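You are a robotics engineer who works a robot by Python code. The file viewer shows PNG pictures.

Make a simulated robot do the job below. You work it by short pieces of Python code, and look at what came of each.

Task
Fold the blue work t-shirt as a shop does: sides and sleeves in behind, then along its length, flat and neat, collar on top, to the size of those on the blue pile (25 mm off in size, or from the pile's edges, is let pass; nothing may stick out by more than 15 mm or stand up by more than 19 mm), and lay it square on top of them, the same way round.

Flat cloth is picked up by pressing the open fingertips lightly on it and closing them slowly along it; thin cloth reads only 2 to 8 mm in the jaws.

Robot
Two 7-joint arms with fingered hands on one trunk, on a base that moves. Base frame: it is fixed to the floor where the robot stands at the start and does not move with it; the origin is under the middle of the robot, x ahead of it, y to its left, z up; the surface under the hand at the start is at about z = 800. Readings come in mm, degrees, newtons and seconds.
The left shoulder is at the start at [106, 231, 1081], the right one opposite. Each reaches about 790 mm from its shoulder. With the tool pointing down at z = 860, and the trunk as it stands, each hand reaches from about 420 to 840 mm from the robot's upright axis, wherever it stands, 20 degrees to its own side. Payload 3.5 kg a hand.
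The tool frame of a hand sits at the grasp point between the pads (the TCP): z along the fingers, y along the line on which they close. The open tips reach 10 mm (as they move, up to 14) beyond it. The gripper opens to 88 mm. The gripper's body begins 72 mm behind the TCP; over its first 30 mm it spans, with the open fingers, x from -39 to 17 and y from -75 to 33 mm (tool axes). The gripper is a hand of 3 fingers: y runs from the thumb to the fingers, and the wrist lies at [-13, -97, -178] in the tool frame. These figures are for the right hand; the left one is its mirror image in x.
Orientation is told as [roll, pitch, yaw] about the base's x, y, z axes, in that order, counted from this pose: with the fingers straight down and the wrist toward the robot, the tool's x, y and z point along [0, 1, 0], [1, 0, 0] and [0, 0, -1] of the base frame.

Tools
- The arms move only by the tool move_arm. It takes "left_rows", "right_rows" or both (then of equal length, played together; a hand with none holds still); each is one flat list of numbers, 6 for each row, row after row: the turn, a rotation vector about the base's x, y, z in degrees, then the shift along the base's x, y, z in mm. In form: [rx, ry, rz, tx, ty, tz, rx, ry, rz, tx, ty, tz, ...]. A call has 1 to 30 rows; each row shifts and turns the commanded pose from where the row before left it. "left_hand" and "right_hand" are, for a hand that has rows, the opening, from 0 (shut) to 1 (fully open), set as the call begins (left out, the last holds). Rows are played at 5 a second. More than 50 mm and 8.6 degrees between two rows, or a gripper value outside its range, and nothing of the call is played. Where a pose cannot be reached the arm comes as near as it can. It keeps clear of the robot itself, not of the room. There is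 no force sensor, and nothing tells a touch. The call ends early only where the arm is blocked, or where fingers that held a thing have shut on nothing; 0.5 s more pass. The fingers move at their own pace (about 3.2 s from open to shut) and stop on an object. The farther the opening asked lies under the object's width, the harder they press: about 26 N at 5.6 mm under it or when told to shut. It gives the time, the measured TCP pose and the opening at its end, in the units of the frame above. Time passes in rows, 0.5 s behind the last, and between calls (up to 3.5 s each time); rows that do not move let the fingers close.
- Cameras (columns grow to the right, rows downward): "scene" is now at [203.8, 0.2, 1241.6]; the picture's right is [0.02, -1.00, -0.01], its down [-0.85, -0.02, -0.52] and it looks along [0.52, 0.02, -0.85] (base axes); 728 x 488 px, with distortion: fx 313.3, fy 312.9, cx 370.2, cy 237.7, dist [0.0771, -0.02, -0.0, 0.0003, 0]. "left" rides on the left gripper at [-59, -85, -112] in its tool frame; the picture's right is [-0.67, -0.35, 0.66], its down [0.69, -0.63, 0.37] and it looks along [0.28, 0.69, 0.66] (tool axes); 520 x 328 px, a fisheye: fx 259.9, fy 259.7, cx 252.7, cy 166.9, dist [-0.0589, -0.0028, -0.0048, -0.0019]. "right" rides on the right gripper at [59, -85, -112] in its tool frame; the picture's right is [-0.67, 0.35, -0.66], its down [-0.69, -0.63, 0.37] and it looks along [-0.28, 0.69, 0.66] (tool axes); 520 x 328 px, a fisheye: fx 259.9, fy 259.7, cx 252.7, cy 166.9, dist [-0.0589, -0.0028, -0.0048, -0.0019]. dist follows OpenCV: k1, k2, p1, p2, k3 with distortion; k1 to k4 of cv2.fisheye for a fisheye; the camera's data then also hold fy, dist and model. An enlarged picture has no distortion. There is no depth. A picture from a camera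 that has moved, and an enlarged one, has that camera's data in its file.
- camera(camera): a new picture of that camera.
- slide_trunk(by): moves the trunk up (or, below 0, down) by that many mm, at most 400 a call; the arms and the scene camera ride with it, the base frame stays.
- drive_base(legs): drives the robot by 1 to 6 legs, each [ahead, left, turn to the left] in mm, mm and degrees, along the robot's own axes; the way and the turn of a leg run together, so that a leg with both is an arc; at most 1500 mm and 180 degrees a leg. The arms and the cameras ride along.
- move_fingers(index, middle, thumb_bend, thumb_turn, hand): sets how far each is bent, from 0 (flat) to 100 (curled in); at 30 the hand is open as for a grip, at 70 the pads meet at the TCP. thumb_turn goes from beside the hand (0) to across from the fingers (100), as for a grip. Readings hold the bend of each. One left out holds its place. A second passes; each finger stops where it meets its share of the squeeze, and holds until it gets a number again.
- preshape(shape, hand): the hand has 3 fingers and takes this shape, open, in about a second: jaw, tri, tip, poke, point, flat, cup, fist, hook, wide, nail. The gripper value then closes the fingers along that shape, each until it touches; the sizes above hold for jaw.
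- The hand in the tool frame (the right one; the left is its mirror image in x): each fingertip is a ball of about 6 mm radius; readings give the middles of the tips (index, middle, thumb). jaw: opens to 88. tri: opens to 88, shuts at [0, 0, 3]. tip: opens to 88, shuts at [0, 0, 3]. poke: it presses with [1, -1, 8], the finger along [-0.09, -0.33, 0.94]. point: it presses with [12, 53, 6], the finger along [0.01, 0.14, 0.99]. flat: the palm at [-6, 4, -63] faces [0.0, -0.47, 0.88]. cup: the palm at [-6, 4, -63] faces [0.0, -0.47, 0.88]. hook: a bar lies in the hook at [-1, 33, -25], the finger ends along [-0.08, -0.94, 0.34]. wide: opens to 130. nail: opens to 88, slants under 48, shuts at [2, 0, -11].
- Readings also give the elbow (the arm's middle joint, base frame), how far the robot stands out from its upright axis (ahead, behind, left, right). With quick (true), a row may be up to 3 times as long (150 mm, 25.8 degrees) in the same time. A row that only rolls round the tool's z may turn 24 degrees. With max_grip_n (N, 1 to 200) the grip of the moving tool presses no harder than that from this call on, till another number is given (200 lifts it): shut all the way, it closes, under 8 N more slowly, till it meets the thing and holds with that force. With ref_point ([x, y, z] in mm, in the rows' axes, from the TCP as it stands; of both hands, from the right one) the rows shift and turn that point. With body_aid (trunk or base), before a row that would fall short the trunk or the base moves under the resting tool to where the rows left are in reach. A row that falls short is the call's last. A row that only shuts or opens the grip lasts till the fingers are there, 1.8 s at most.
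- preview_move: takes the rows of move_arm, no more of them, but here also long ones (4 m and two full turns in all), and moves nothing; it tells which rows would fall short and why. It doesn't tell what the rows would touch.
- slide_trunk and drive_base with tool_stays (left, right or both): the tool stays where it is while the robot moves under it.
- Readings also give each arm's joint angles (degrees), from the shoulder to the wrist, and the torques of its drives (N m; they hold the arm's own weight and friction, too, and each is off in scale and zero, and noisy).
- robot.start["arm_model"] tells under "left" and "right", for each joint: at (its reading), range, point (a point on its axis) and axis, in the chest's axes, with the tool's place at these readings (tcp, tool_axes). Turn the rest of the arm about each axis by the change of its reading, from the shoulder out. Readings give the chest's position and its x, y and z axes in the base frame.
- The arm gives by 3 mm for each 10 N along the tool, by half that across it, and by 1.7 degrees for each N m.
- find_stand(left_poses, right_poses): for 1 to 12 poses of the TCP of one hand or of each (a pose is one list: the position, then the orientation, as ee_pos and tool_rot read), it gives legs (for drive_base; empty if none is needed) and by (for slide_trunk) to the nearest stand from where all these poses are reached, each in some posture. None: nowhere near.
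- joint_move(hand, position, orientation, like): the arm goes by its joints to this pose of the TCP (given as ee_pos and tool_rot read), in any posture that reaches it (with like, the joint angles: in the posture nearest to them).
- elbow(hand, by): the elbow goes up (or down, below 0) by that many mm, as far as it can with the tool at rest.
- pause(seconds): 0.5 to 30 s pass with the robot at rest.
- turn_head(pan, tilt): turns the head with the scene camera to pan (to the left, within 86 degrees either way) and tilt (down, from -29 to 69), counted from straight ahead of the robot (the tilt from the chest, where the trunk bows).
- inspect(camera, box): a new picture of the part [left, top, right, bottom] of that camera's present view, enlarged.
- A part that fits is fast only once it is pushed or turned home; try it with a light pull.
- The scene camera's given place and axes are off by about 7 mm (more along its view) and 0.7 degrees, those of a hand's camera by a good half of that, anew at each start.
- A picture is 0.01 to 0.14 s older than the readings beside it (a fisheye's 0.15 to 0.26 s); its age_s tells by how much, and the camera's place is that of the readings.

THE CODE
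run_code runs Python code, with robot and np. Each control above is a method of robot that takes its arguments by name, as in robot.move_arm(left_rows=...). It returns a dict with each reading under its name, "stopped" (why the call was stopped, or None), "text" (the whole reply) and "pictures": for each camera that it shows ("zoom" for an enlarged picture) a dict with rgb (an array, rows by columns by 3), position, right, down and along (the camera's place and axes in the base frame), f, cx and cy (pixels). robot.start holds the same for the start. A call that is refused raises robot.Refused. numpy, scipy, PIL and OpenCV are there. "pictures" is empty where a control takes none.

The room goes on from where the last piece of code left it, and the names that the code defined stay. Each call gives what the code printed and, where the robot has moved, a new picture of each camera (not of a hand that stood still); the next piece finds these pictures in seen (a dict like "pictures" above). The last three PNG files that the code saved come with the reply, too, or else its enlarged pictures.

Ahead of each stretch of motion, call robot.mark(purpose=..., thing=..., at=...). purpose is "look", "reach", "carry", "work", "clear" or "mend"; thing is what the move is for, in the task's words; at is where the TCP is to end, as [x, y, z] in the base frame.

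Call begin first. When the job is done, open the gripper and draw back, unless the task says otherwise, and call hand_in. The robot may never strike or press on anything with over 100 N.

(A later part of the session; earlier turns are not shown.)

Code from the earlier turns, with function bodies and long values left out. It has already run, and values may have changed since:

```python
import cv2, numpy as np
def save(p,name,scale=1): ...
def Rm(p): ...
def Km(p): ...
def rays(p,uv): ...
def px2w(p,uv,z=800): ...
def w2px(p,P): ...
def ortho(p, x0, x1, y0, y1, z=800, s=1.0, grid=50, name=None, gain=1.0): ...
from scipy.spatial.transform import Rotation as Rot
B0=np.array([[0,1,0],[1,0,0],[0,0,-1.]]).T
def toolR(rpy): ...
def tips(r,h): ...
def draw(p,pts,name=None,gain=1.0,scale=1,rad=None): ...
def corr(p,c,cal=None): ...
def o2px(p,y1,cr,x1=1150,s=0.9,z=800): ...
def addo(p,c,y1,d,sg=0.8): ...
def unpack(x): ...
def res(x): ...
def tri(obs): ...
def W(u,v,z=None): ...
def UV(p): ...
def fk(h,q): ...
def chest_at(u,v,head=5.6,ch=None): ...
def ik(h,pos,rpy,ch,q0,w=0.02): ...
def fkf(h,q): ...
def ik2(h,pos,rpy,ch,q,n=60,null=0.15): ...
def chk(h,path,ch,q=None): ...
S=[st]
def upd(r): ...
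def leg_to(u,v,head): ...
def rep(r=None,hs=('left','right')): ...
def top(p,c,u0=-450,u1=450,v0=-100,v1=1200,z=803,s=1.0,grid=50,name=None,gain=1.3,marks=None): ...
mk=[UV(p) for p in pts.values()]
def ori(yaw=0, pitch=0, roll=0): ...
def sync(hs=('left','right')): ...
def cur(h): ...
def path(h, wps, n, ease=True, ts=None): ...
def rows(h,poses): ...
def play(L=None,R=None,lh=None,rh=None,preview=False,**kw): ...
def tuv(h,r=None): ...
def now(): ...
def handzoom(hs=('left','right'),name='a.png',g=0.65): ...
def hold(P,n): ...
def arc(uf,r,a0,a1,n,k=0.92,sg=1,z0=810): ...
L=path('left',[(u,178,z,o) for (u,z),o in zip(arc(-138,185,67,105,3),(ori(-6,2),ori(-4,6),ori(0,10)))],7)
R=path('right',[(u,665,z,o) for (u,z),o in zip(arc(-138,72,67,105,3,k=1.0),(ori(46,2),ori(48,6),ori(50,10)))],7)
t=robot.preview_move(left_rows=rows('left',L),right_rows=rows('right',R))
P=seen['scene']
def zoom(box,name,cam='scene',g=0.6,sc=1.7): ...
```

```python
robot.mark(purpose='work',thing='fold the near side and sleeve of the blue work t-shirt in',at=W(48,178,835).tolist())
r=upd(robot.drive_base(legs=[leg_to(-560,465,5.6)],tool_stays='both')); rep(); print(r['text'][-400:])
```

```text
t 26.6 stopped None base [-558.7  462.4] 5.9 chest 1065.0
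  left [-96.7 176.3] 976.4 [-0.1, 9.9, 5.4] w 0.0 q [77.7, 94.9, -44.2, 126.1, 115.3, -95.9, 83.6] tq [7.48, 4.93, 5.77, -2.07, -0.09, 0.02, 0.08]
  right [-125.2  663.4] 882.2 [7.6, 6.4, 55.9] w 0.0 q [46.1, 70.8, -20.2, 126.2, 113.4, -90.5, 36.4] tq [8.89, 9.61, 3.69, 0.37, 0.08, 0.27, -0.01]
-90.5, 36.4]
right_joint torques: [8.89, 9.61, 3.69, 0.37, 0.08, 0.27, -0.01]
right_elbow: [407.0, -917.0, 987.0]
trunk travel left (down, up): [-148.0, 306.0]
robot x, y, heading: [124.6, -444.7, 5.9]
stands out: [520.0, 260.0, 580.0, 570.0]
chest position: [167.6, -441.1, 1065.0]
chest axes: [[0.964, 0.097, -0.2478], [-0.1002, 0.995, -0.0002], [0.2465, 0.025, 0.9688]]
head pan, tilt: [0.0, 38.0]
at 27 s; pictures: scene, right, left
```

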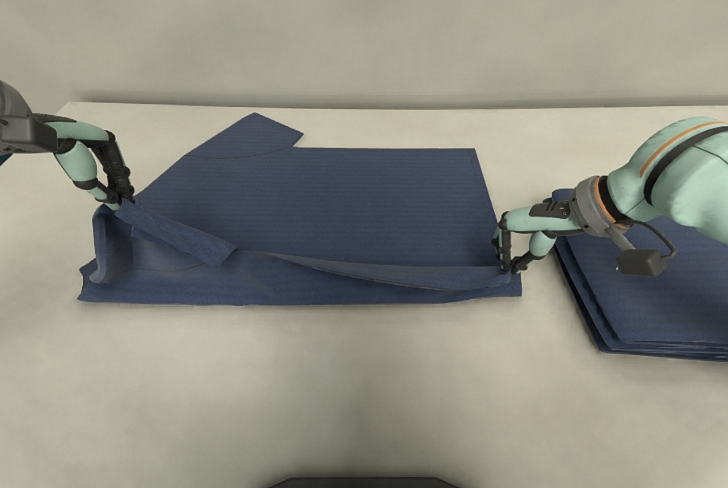

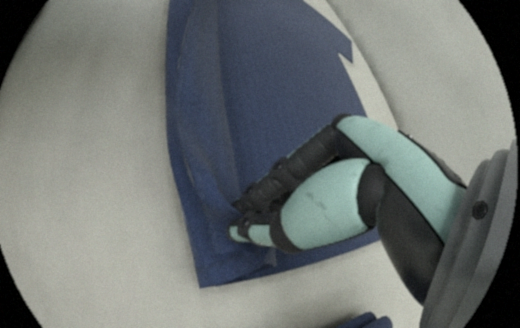

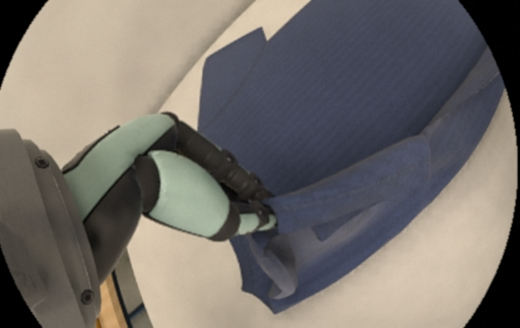

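```python
sync()
L=path('left',[(-30,177,944,ori(3,20)),(22,177,892,ori(6,32)),(44,177,842,ori(8,42))],13)
R=path('right',[(-102,664,872,ori(50,18)),(-83,664,854,ori(50,27)),(-73,664,833,ori(50,35))],13)
t=robot.preview_move(left_rows=rows('left',L),right_rows=rows('right',R)); print(t['text'][:300])
if 'every row' in t['text']:
    r=play(L,R); handzoom()
```

```text
every row is in reach
left fingertips at the last pose, as now bent (base frame): [[699.0, -107.0, 835.0], [696.0, -94.0, 840.0], [690.0, -105.0, 844.0]]
right fingertips at the last pose, as now bent (base frame): [[624.0, -593.0, 830.0], [634.0, -600.0, 824.0], [622.0, -605.0, 832.0]]
t 30.8 stopped None base [-558.8  462.5] 5.9 chest 1064.9
  left [ 44.7 177.3] 841.1 [7.4, 41.4, 16.3] w 0.0 q [87.3, 50.0, -62.8, 55.8, 121.6, -119.3, 69.6] tq [14.67, 6.17, 5.52, 0.5, 0.17, 0.0, 0.12]
  right [-71.8 664.3] 832.3 [28.1, 21.7, 61.1] w 0.0 q [61.8, 58.7, -38.6, 92.6, 132.5, -105.8, 32.9] tq [12.41, 8.87, 4.13, 1.39, 0.26, 0.24, 0.0]
   left meas-cmd [ 0.7 -0.2 -0.9] tips [[-6.7, 3.3, 3.6], [8.2, 0.7, 1.9], [-1.2, -6.9, 3.4]]
   right meas-cmd [ 1.3 -0.1 -0.7] tips [[5.4, 1.7, 3.6], [-7.5, 3.9, 4.3], [0.8, -9.5, 4.2]]
at 31 s; pictures: scene, right, left, a.png
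```

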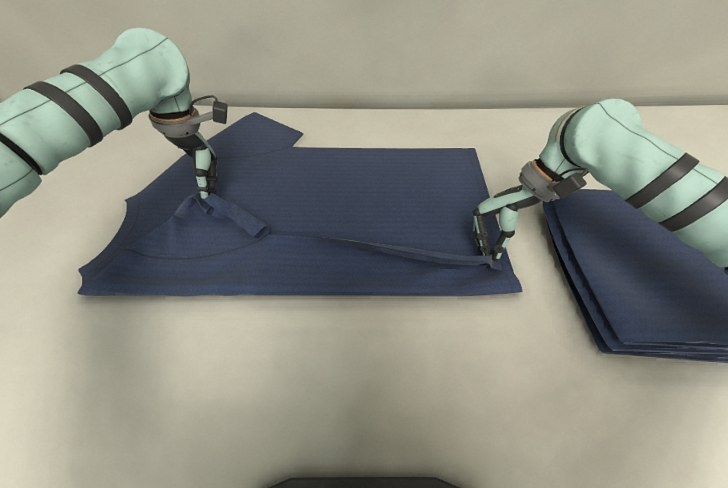

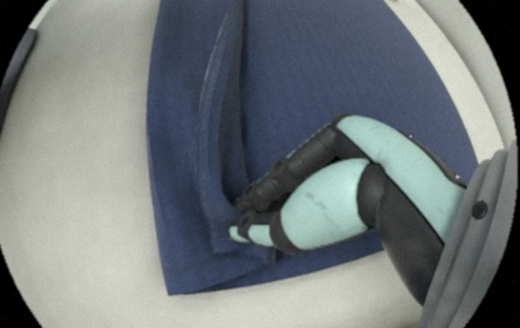

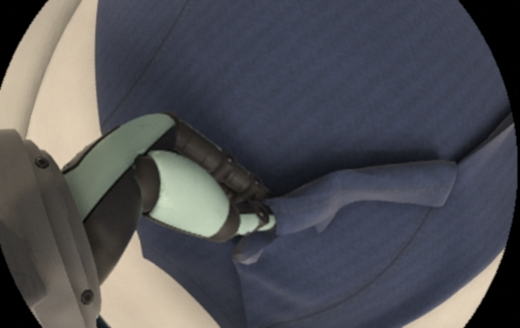

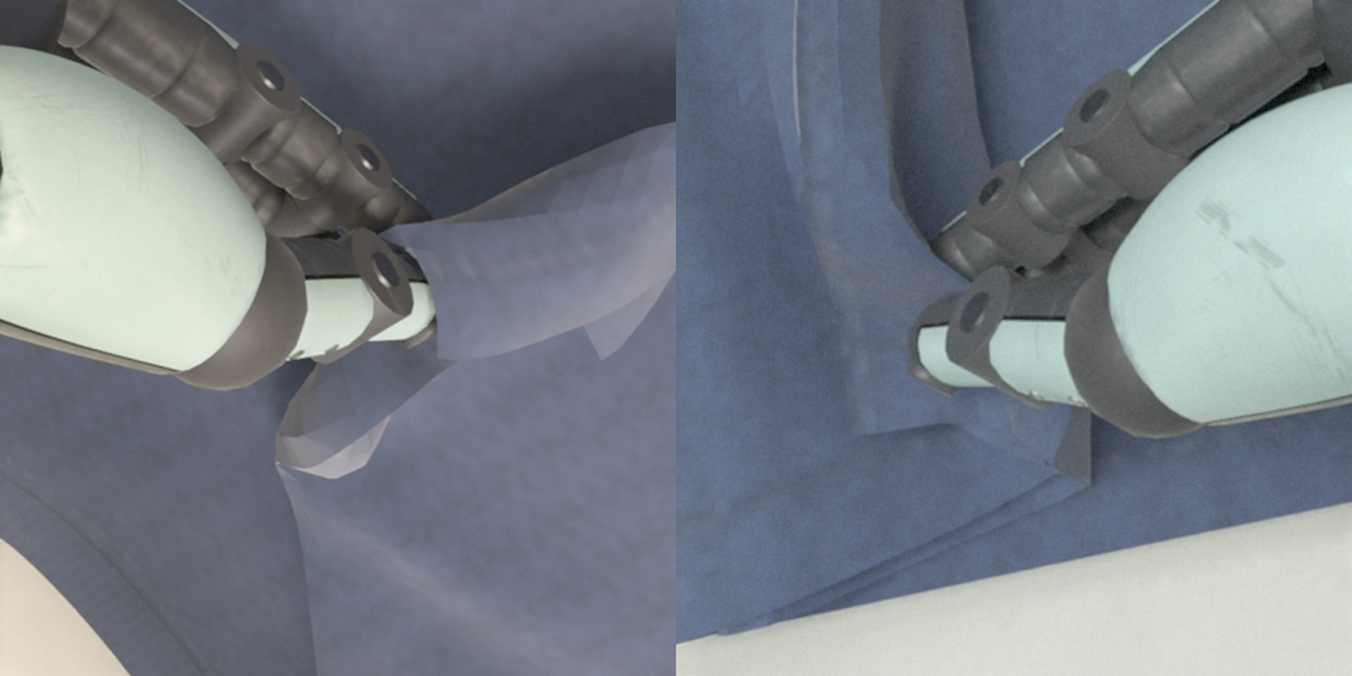

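```python
P=seen['scene']
top(P,'scene',-220,420,-60,800,s=1.4,name='a.png',marks=mk,gain=1.6)
zoom([110,150,310,300],'b.png'); zoom([370,200,540,310],'c.png');
```

```text
at 31 s; pictures: a.png, b.png, c.png
```

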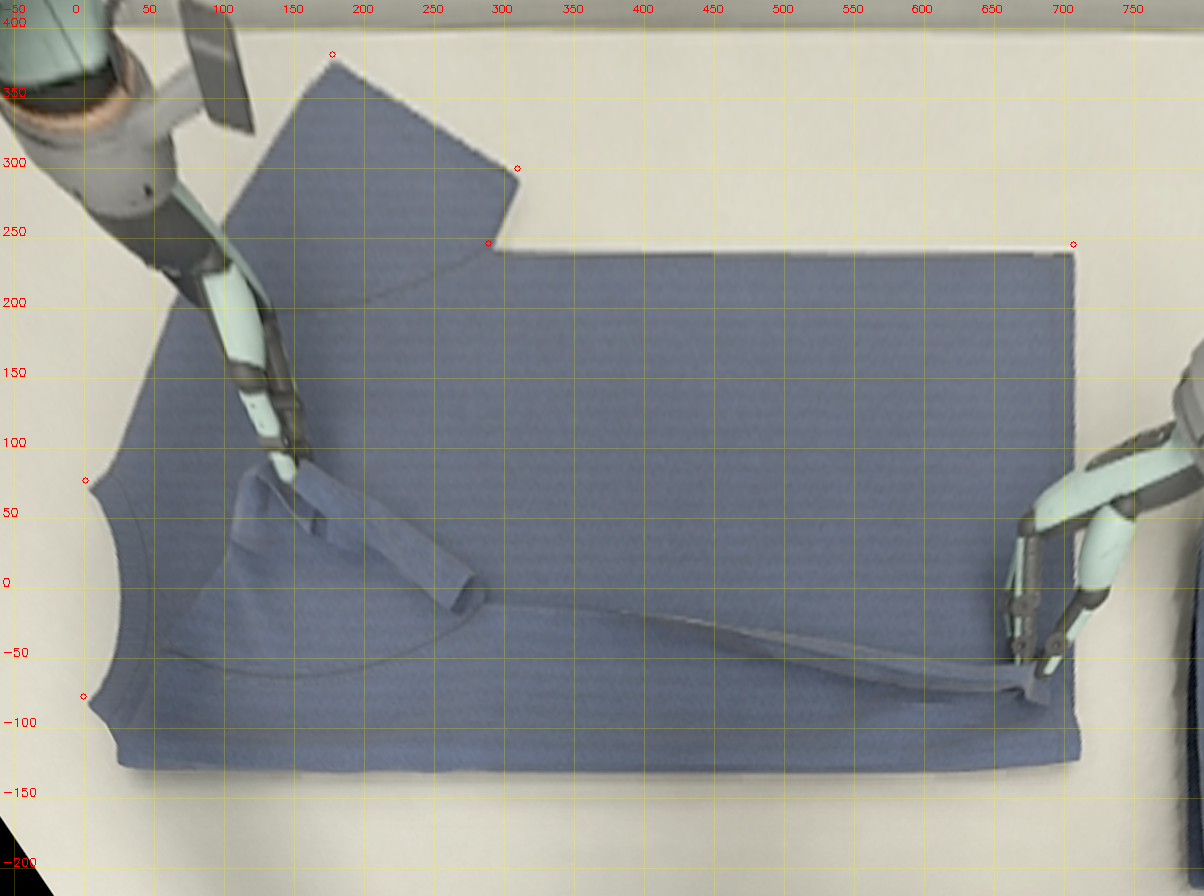

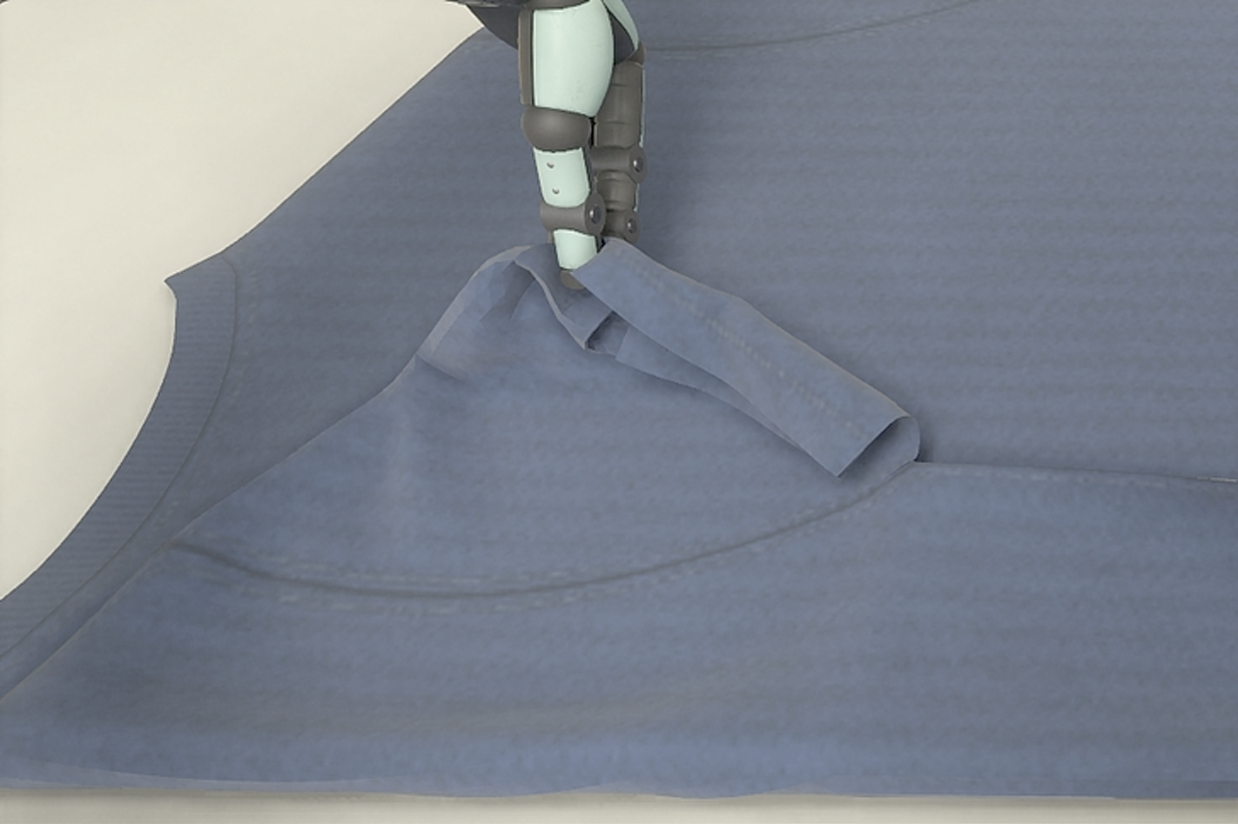

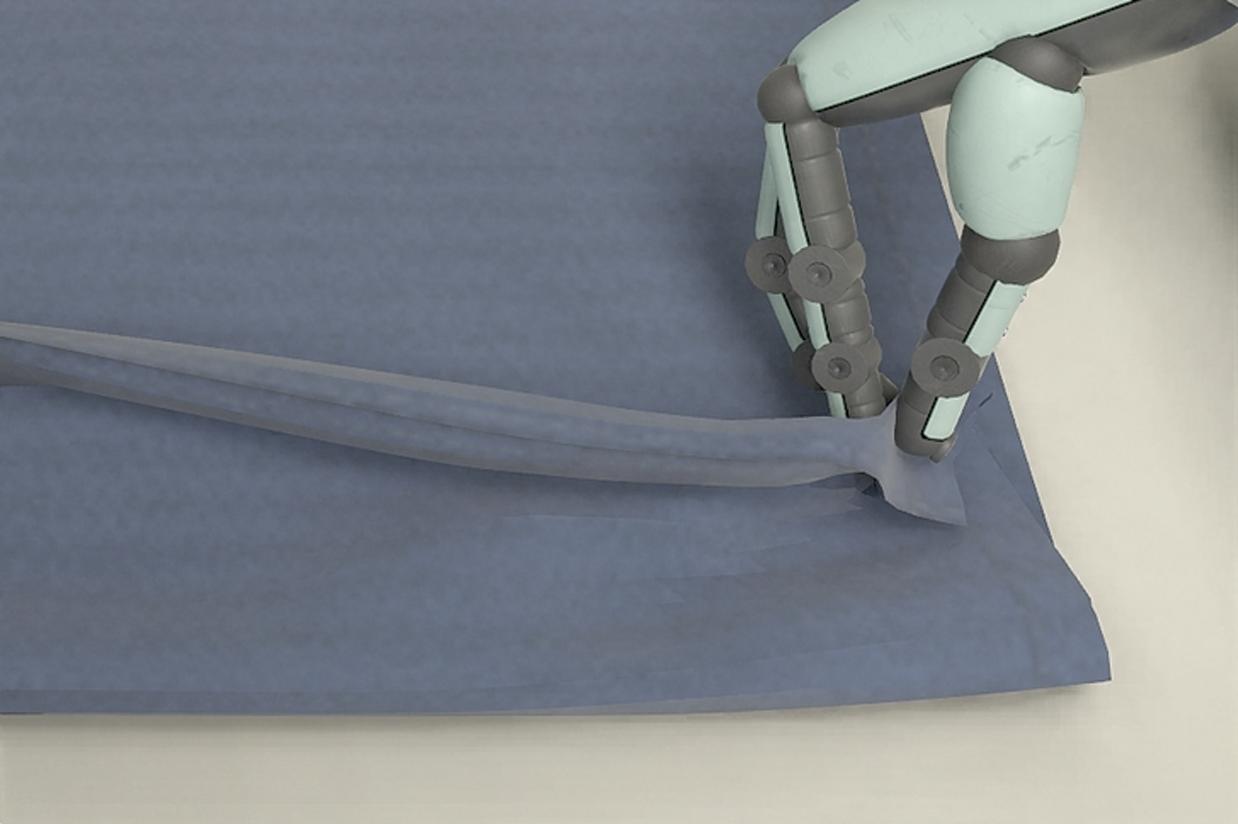

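```python
robot.mark(purpose='clear',thing='near side of the blue work t-shirt',at=W(110,177,900).tolist())
L=path('left',[(46,177,848,None),(62,177,860,ori(8,36)),(110,177,900,ori(8,15))],12,ts=[.35,.6,1],ease=False)
R=path('right',[(-71,665,838,None),(-55,667,848,ori(48,30)),(-5,670,895,ori(30,10))],12,ts=[.35,.6,1],ease=False)
t=robot.preview_move(left_rows=rows('left',L),right_rows=rows('right',R)); print(t['text'][:100])
if 'every row' in t['text']:
    r=play(L,R,lh=0.46,rh=0.46)
    zoom([110,150,310,300],'b.png'); zoom([370,200,540,310],'c.png');
```

```text
every row is in reach
left fingertips at the last pose, as now bent (base frame): [[767.0, -101.0, 8
t 34.6 stopped None base [-558.8  462.4] 5.9 chest 1064.4
  left [110.4 177.5] 899.8 [2.3, 15.1, 14.1] w 40.9 q [87.5, 56.6, -56.2, 68.3, 99.2, -98.4, 67.1] tq [13.52, 6.1, 6.15, 0.52, 0.02, 0.18, 0.15]
  right [ -3.4 670.5] 894.1 [5.4, 8.8, 35.9] w 40.7 q [64.8, 62.6, -33.0, 103.8, 104.7, -95.5, 48.7] tq [12.39, 8.31, 4.11, 0.76, -0.04, 0.26, 0.01]
   left meas-cmd [ 0.5 -0.5 -0.2] tips [[-4.8, 26.5, 3.1], [9.5, 26.8, 2.8], [-0.5, -27.1, 2.7]]
   right meas-cmd [ 1.6 -0.3 -0.9] tips [[4.9, 26.4, 2.8], [-8.9, 25.9, 2.8], [0.0, -26.8, 1.6]]
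at 35 s; pictures: scene, right, left, b.png, c.png
```

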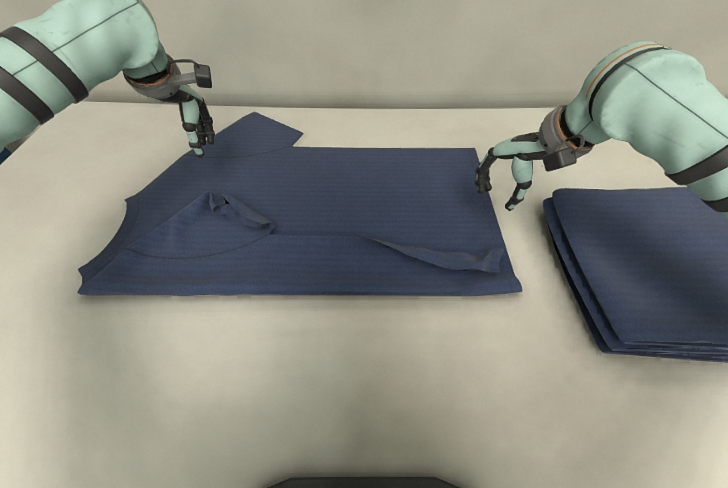

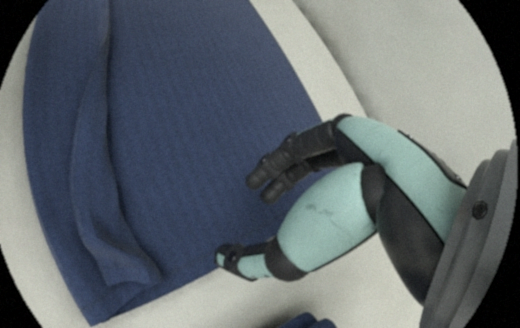

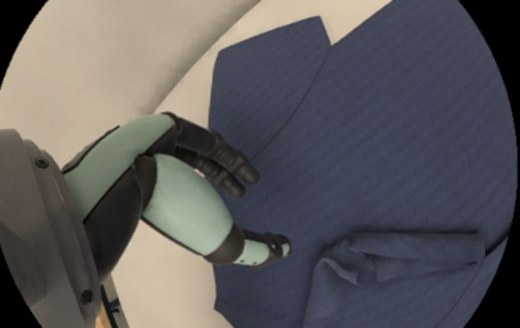

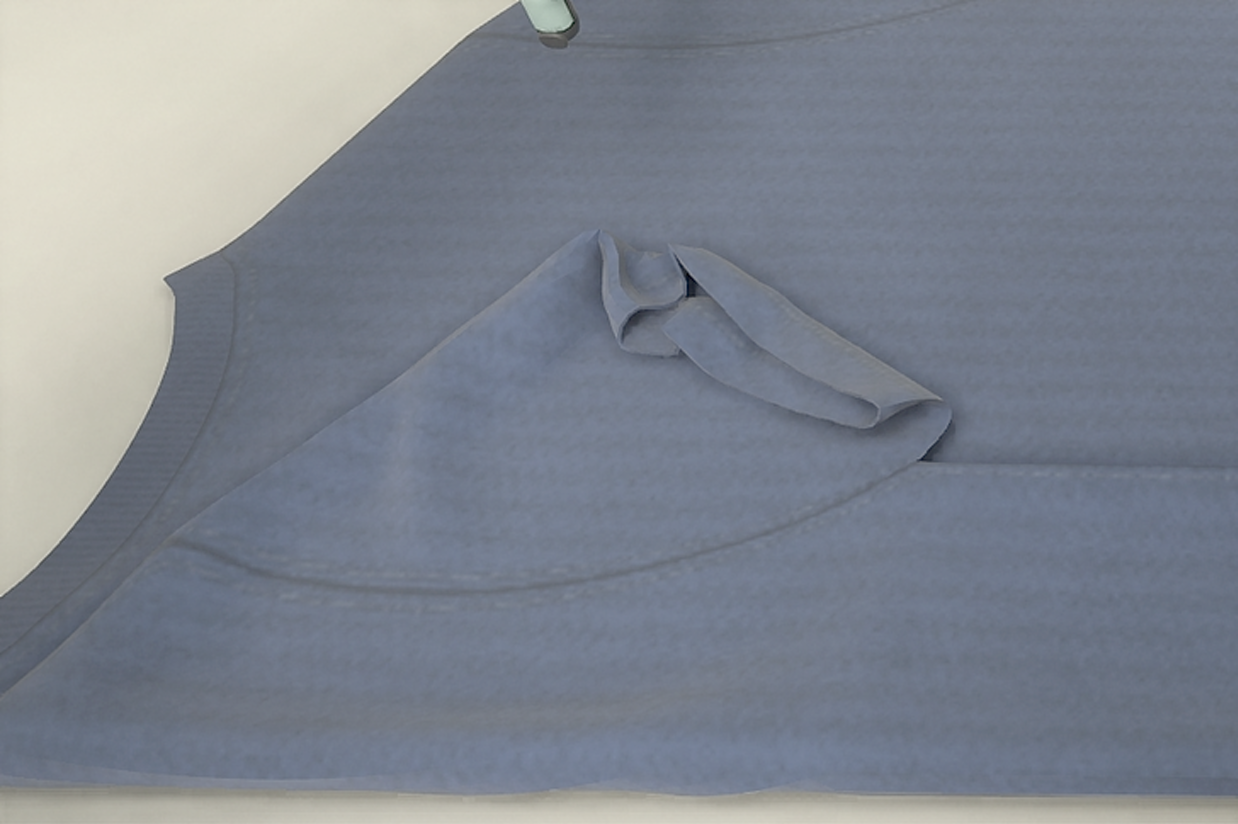

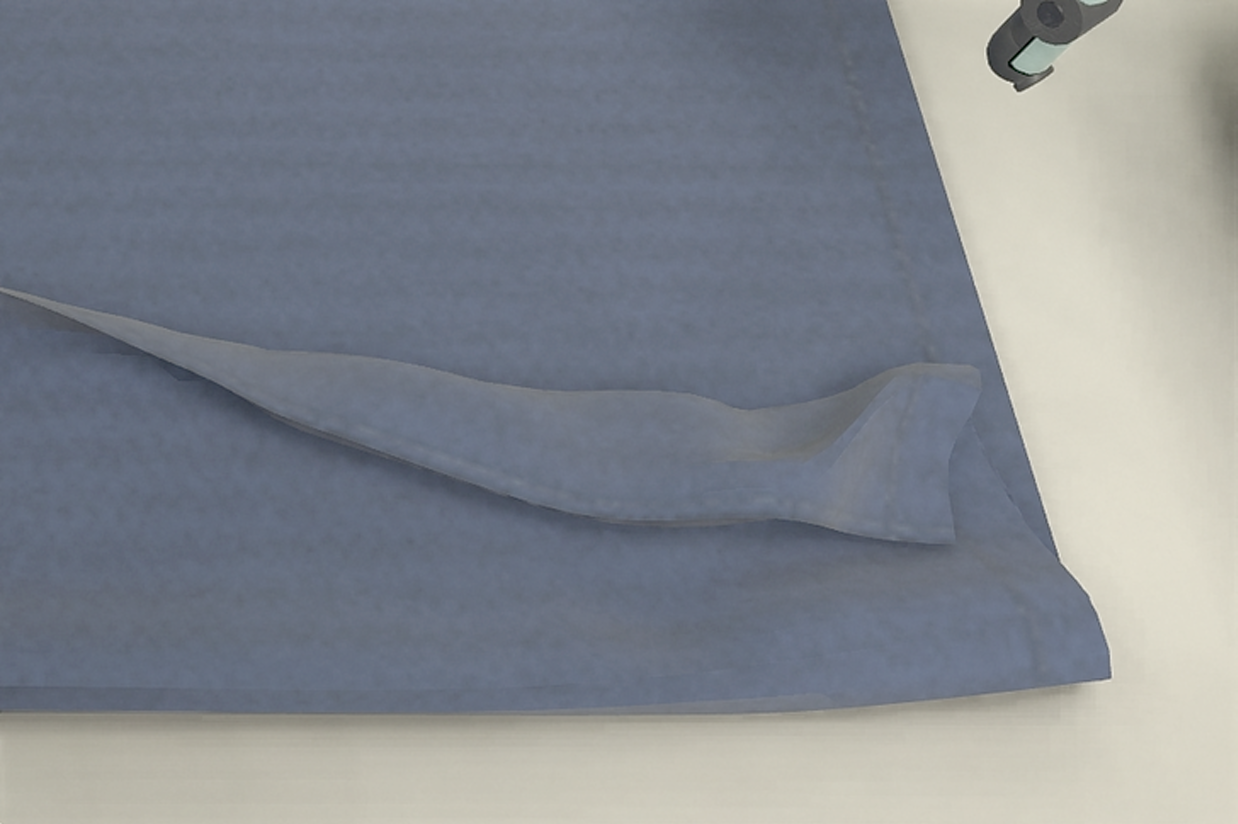

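```python
Ps=seen['scene']; Ls=seen['left']; Rs=seen['right']
Za=robot.inspect(camera='scene',box=[170,170,290,250])['pictures']['zoom']
Zb=robot.inspect(camera='scene',box=[400,225,530,305])['pictures']['zoom']
Zl=robot.inspect(camera='left',box=[290,195,500,328])['pictures']['zoom']
Zr_=robot.inspect(camera='right',box=[40,130,200,328])['pictures']['zoom']
def g(Z,gm=0.6): return (255*(Z['rgb']/255.)**gm).astype(np.uint8)
def pad(ims):
    H=max(i.shape[0] for i in ims); return np.hstack([np.pad(i,((0,H-i.shape[0]),(0,0),(0,0))) for i in ims])
save(pad([g(Za),g(Zl)]),'a.png'); save(pad([g(Zb),g(Zr_)]),'b.png')
a=np.hstack([top(Ps,'scene',-150,140,80,330,z=822,s=2,grid=20,gain=1.6),top(Ls,'left',-150,140,80,330,z=822,s=2,grid=20,gain=1.6)])
b=np.hstack([top(Ps,'scene',-150,40,480,730,z=822,s=2,grid=20,gain=1.6),top(Rs,'right',-150,40,480,730,z=822,s=2,grid=20,gain=1.6)])
save(np.vstack([a,b]),'c.png')
```

```text
at 35 s; pictures: a.png, b.png, c.png
```

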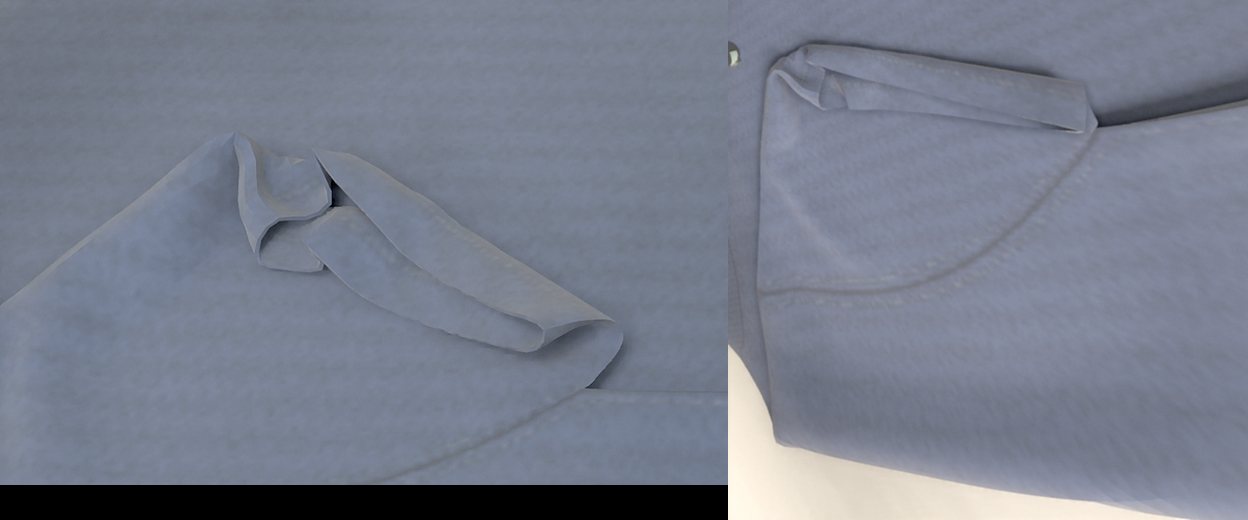

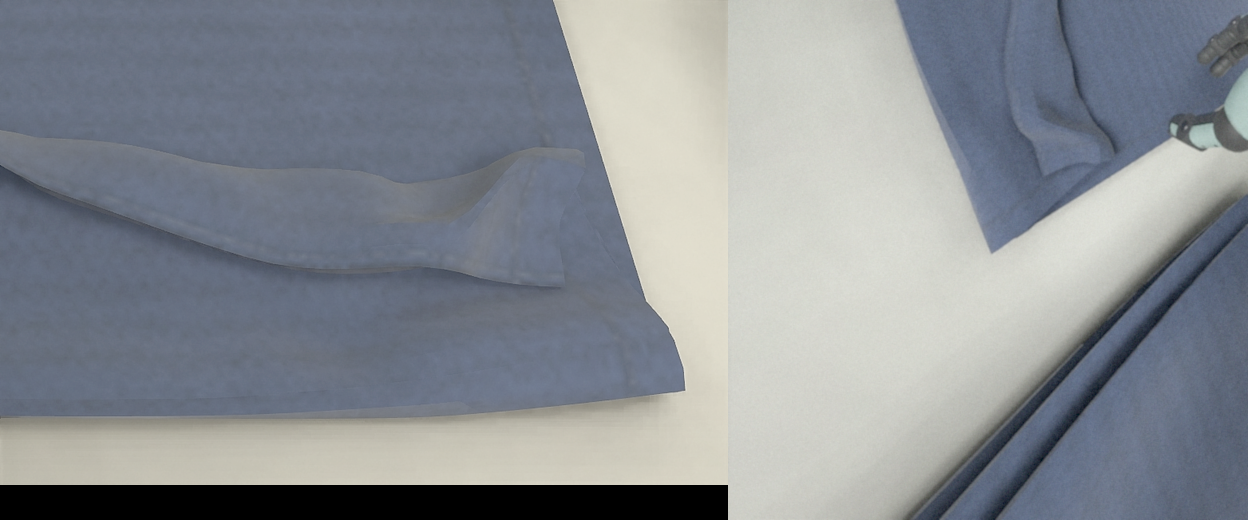

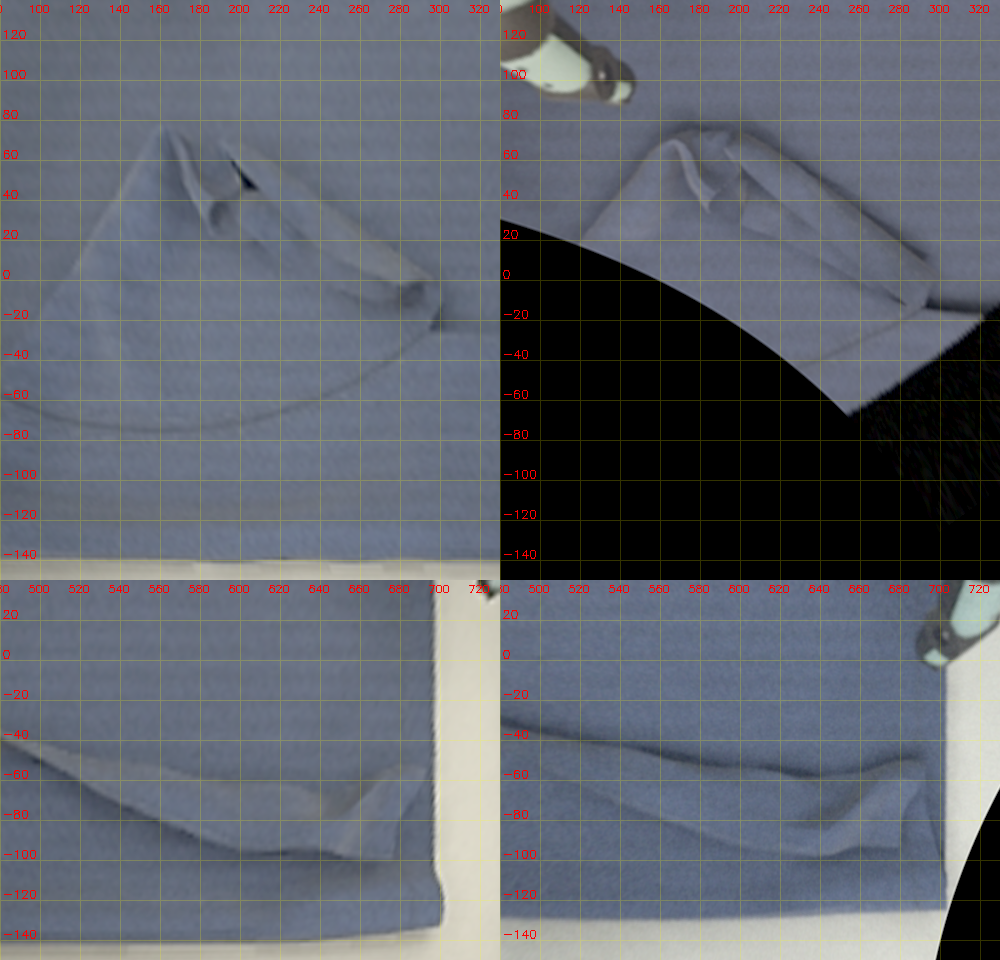

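```python
for nm,o in (('nl',[(Za,'scene',(540,349)),(Zl,'left',(355,133))]),('armpit',[(Za,'scene',(587,388)),(Zl,'left',(370,127))]),('tip',[(Za,'scene',(260,262)),(Zl,'left',(94,108))]),('hem',[(Zb,'scene',(563,286)),(Zr_,'right',(314,176))]),('foldend',[(Zb,'scene',(685,390)),(Zr_,'right',(263,253))])):
    X,e=tri(o); print(nm,UV(X),X[2].round(1),e)
def at(tip,u,v,z,o):
    # TCP waypoint that puts a point given in the tool frame at (u,v,z)
    p=W(u,v,z)-o.as_matrix()@B0@np.array(tip,float); return (*UV(p),p[2],o)
TH_=[0,-50,1]
oL=ori(0,-20)*Rot.identity(); oL=Rot.from_euler('z',-22,degrees=True)*ori(0,-20); oR=Rot.from_euler('z',0,degrees=True)*ori(0,-20)
L1=path('left',[at(TH_,-22,182,860,oL),at(TH_,-20,183,817,oL)],11); R1=path('right',[at(TH_,-120,640,860,oR),at(TH_,-118,640,819,oR)],11)
play(L1,R1,preview=True);
```

```text
nl [-14.  282.2] 826.2 [2.0, 2.0]
armpit [-18.  291.8] 812.5 [0.8, 0.8]
tip [ 32.2 180.2] 809.6 [0.3, 0.3]
hem [-94.7 680.6] 811.3 [0.2, 0.2]
foldend [-127.5  706.2] 810.9 [0.5, 0.5]
left_rows 11 max step 21.7 6.2
right_rows 11 max step 20.7 5.7
every row is in reach
left fingertips at the last pose, as now bent (base frame): [[702.0, -139.0, 840.0], [707.0, -125.0, 841.0], [656.0, -120.0, 822.0]]
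right fingertips at the last pose, as now bent (base frame): [[653.0, -567.0, 842.0], [654.0, -580.0, 842.0], [604.0, -576.0, 825.0]]
at 35 s; pictures: scene
```

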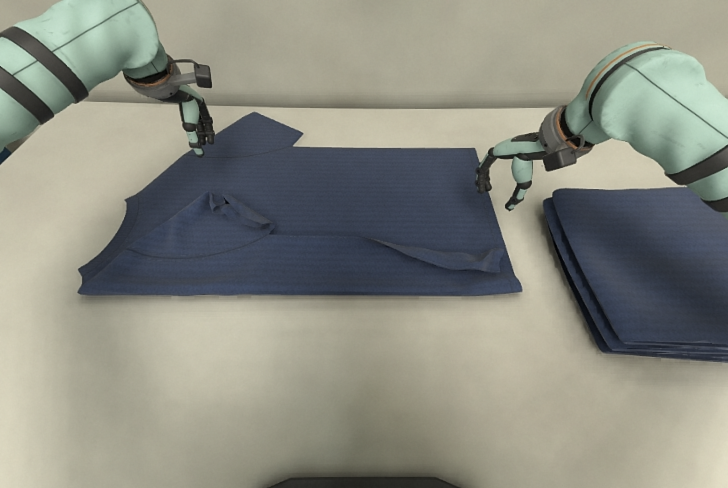

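```python
robot.mark(purpose='work',thing='smooth the curled cuff and hem corner of the blue work t-shirt',at=W(*at(TH_,125,175,820,oL)[:3]).tolist())
oL=ori(0,-20); oR=ori(0,-20)
L1=path('left',[at(TH_,-36,245,858,oL),at(TH_,-34,248,815,oL)],11); R1=path('right',[at(TH_,-94,515,858,oR),at(TH_,-92,512,816,oR)],11)
r=play(L1,R1,lh=1,rh=1); print(tuv('left'),tuv('right'),tips(r,'left')[:,2],tips(r,'right')[:,2])
zoom([150,150,330,280],'b.png'); zoom([350,190,540,310],'c.png');
```

```text
t 38.0 stopped None base [-558.8  462.4] 5.9 chest 1064.9
  left [ 14.1 248.5] 832.8 [0.0, -19.8, 5.9] w 82.4 q [60.4, 68.3, -56.1, 122.4, 41.1, -80.2, 102.3] tq [9.83, 5.76, 6.51, 0.77, -0.23, 0.02, 0.12]
  right [-44.  512.3] 832.6 [-0.1, -19.8, 5.8] w 81.7 q [66.7, 38.0, -61.9, 124.1, 49.1, -121.5, 123.4] tq [11.18, 3.63, 3.68, 1.97, -0.56, -0.21, 0.03]
   left meas-cmd [ 1.5 -0.3 -0.2] tips [[-5.5, 46.7, 3.3], [9.3, 49.1, 3.9], [-0.2, -50.6, 0.8]]
   right meas-cmd [ 1.4 -0.1 -1.4] tips [[5.7, 49.1, 2.2], [-8.4, 50.4, 3.4], [-0.4, -50.1, 1.3]]
[[ 59.2 253.7]
 [ 61.6 238.9]
 [-33.2 248.9]] [[  2.9 506.4]
 [  4.6 520.5]
 [-90.7 512.8]] [845.5 845.8 814.9] [847.2 846.5 814.4]
at 39 s; pictures: scene, right, left, b.png, c.png
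```

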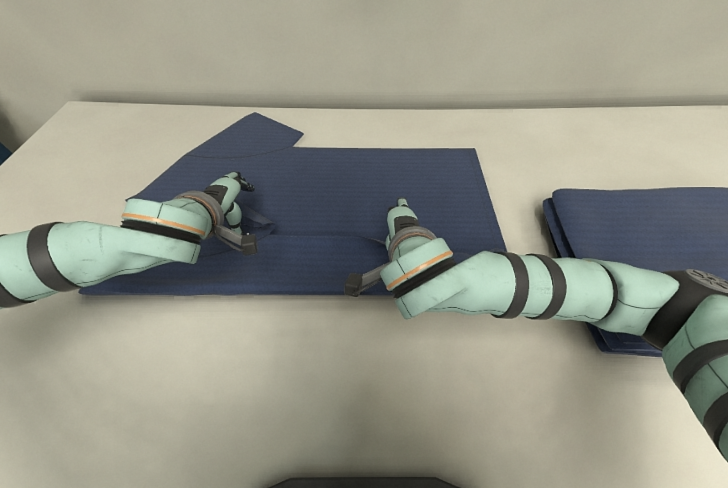

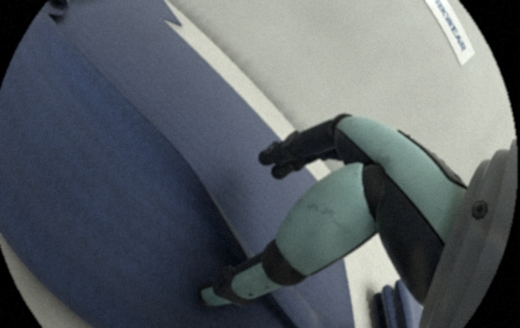

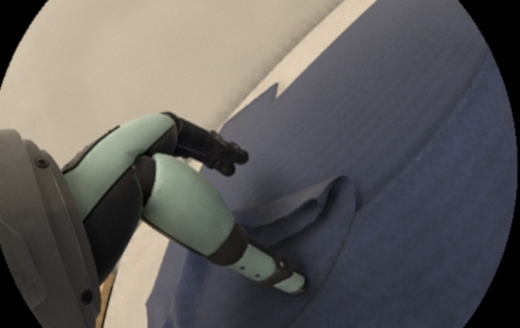

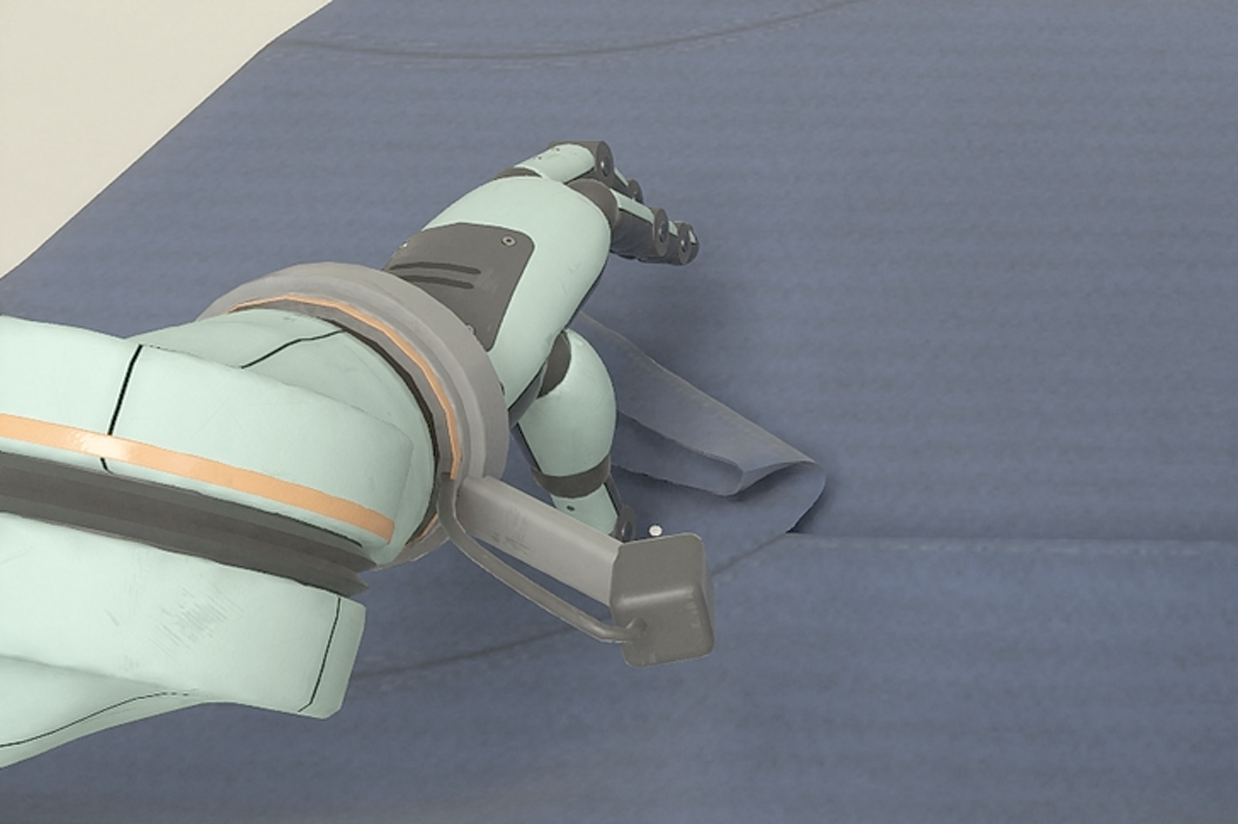

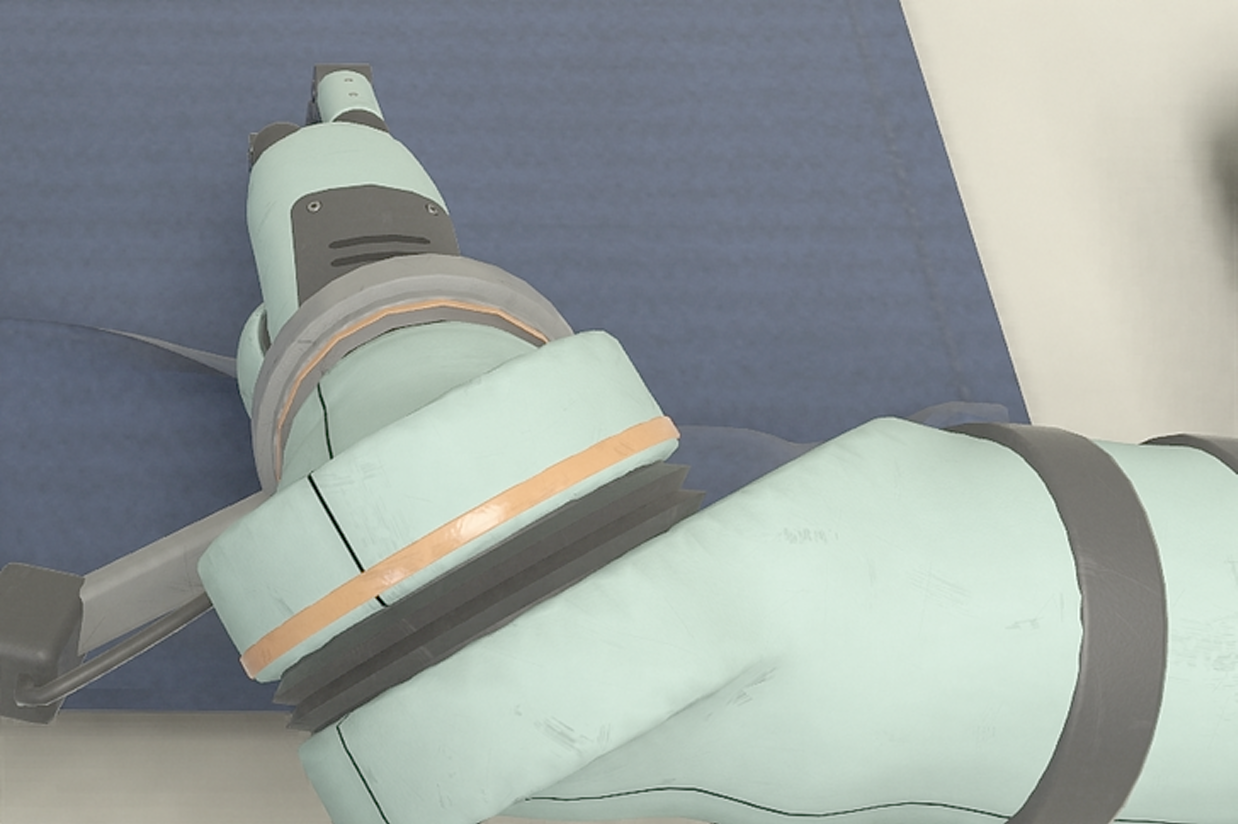

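```python
print(S[0]['left_elbow'],S[0]['right_elbow'])
L1=path('left',[at(TH_,25,247,815,oL),at(TH_,55,222,815,oL),at(TH_,82,195,815,oL),at(TH_,125,175,818,oL)],14)
R1=path('right',[at(TH_,-48,528,817,oR),at(TH_,-38,595,817,oR),at(TH_,-35,660,817,oR),at(TH_,-5,700,820,oR)],14)
t=robot.preview_move(left_rows=rows('left',L1),right_rows=rows('right',R1)); print(t['text'][:100])
if 'every row' in t['text'] and S[0]['right_elbow'][2]>920:
    r=play(L1,R1)
```

```text
[351.0, 53.0, 996.0] [502.0, -756.0, 925.0]
every row is in reach
left fingertips at the last pose, as now bent (base frame): [[870.0, -88.0, 84
t 44.4 stopped None base [-558.8  462.5] 5.9 chest 1065.1
  left [173.4 176. ] 835.2 [0.0, -19.8, 5.9] w 82.4 q [72.9, 60.0, -60.3, 79.0, 48.2, -47.7, 69.5] tq [12.8, 6.91, 7.04, 0.78, -0.17, 0.13, 0.18]
  right [ 42.9 701. ] 837.4 [-0.1, -19.8, 5.8] w 81.7 q [63.5, 71.4, -58.3, 116.4, 41.4, -70.6, 97.4] tq [10.4, 9.41, 4.36, 1.05, -0.41, -0.08, 0.05]
   left meas-cmd [ 1.8 -0.8 -0.8] tips [[-5.5, 46.7, 3.3], [9.3, 49.1, 3.9], [-0.2, -50.6, 0.8]]
   right meas-cmd [ 1.3 -0.9 -0.6] tips [[5.7, 49.1, 2.2], [-8.4, 50.4, 3.4], [-0.4, -50.1, 1.3]]
at 44 s; pictures: scene, right, left
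```

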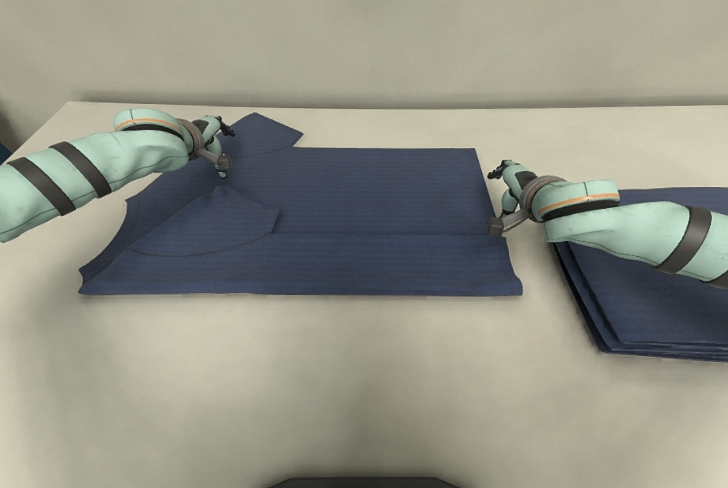

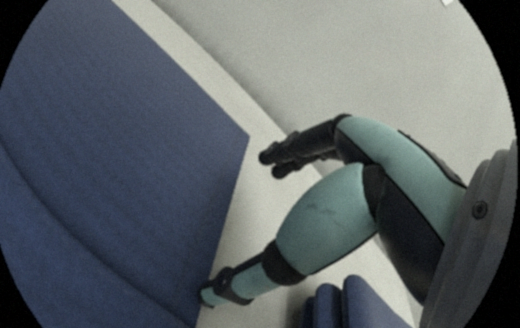

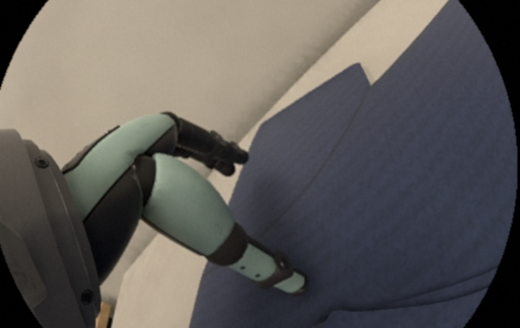

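```python
print(S[0]['left_elbow'],S[0]['right_elbow'])
P=seen['scene']
top(P,'scene',-220,420,-60,800,s=1.4,name='a.png',marks=mk,gain=1.6)
zoom([150,160,310,270],'b.png'); zoom([370,200,540,310],'c.png');
```

```text
[405.0, 15.0, 1009.0] [445.0, -895.0, 1015.0]
at 47 s; pictures: a.png, b.png, c.png
```

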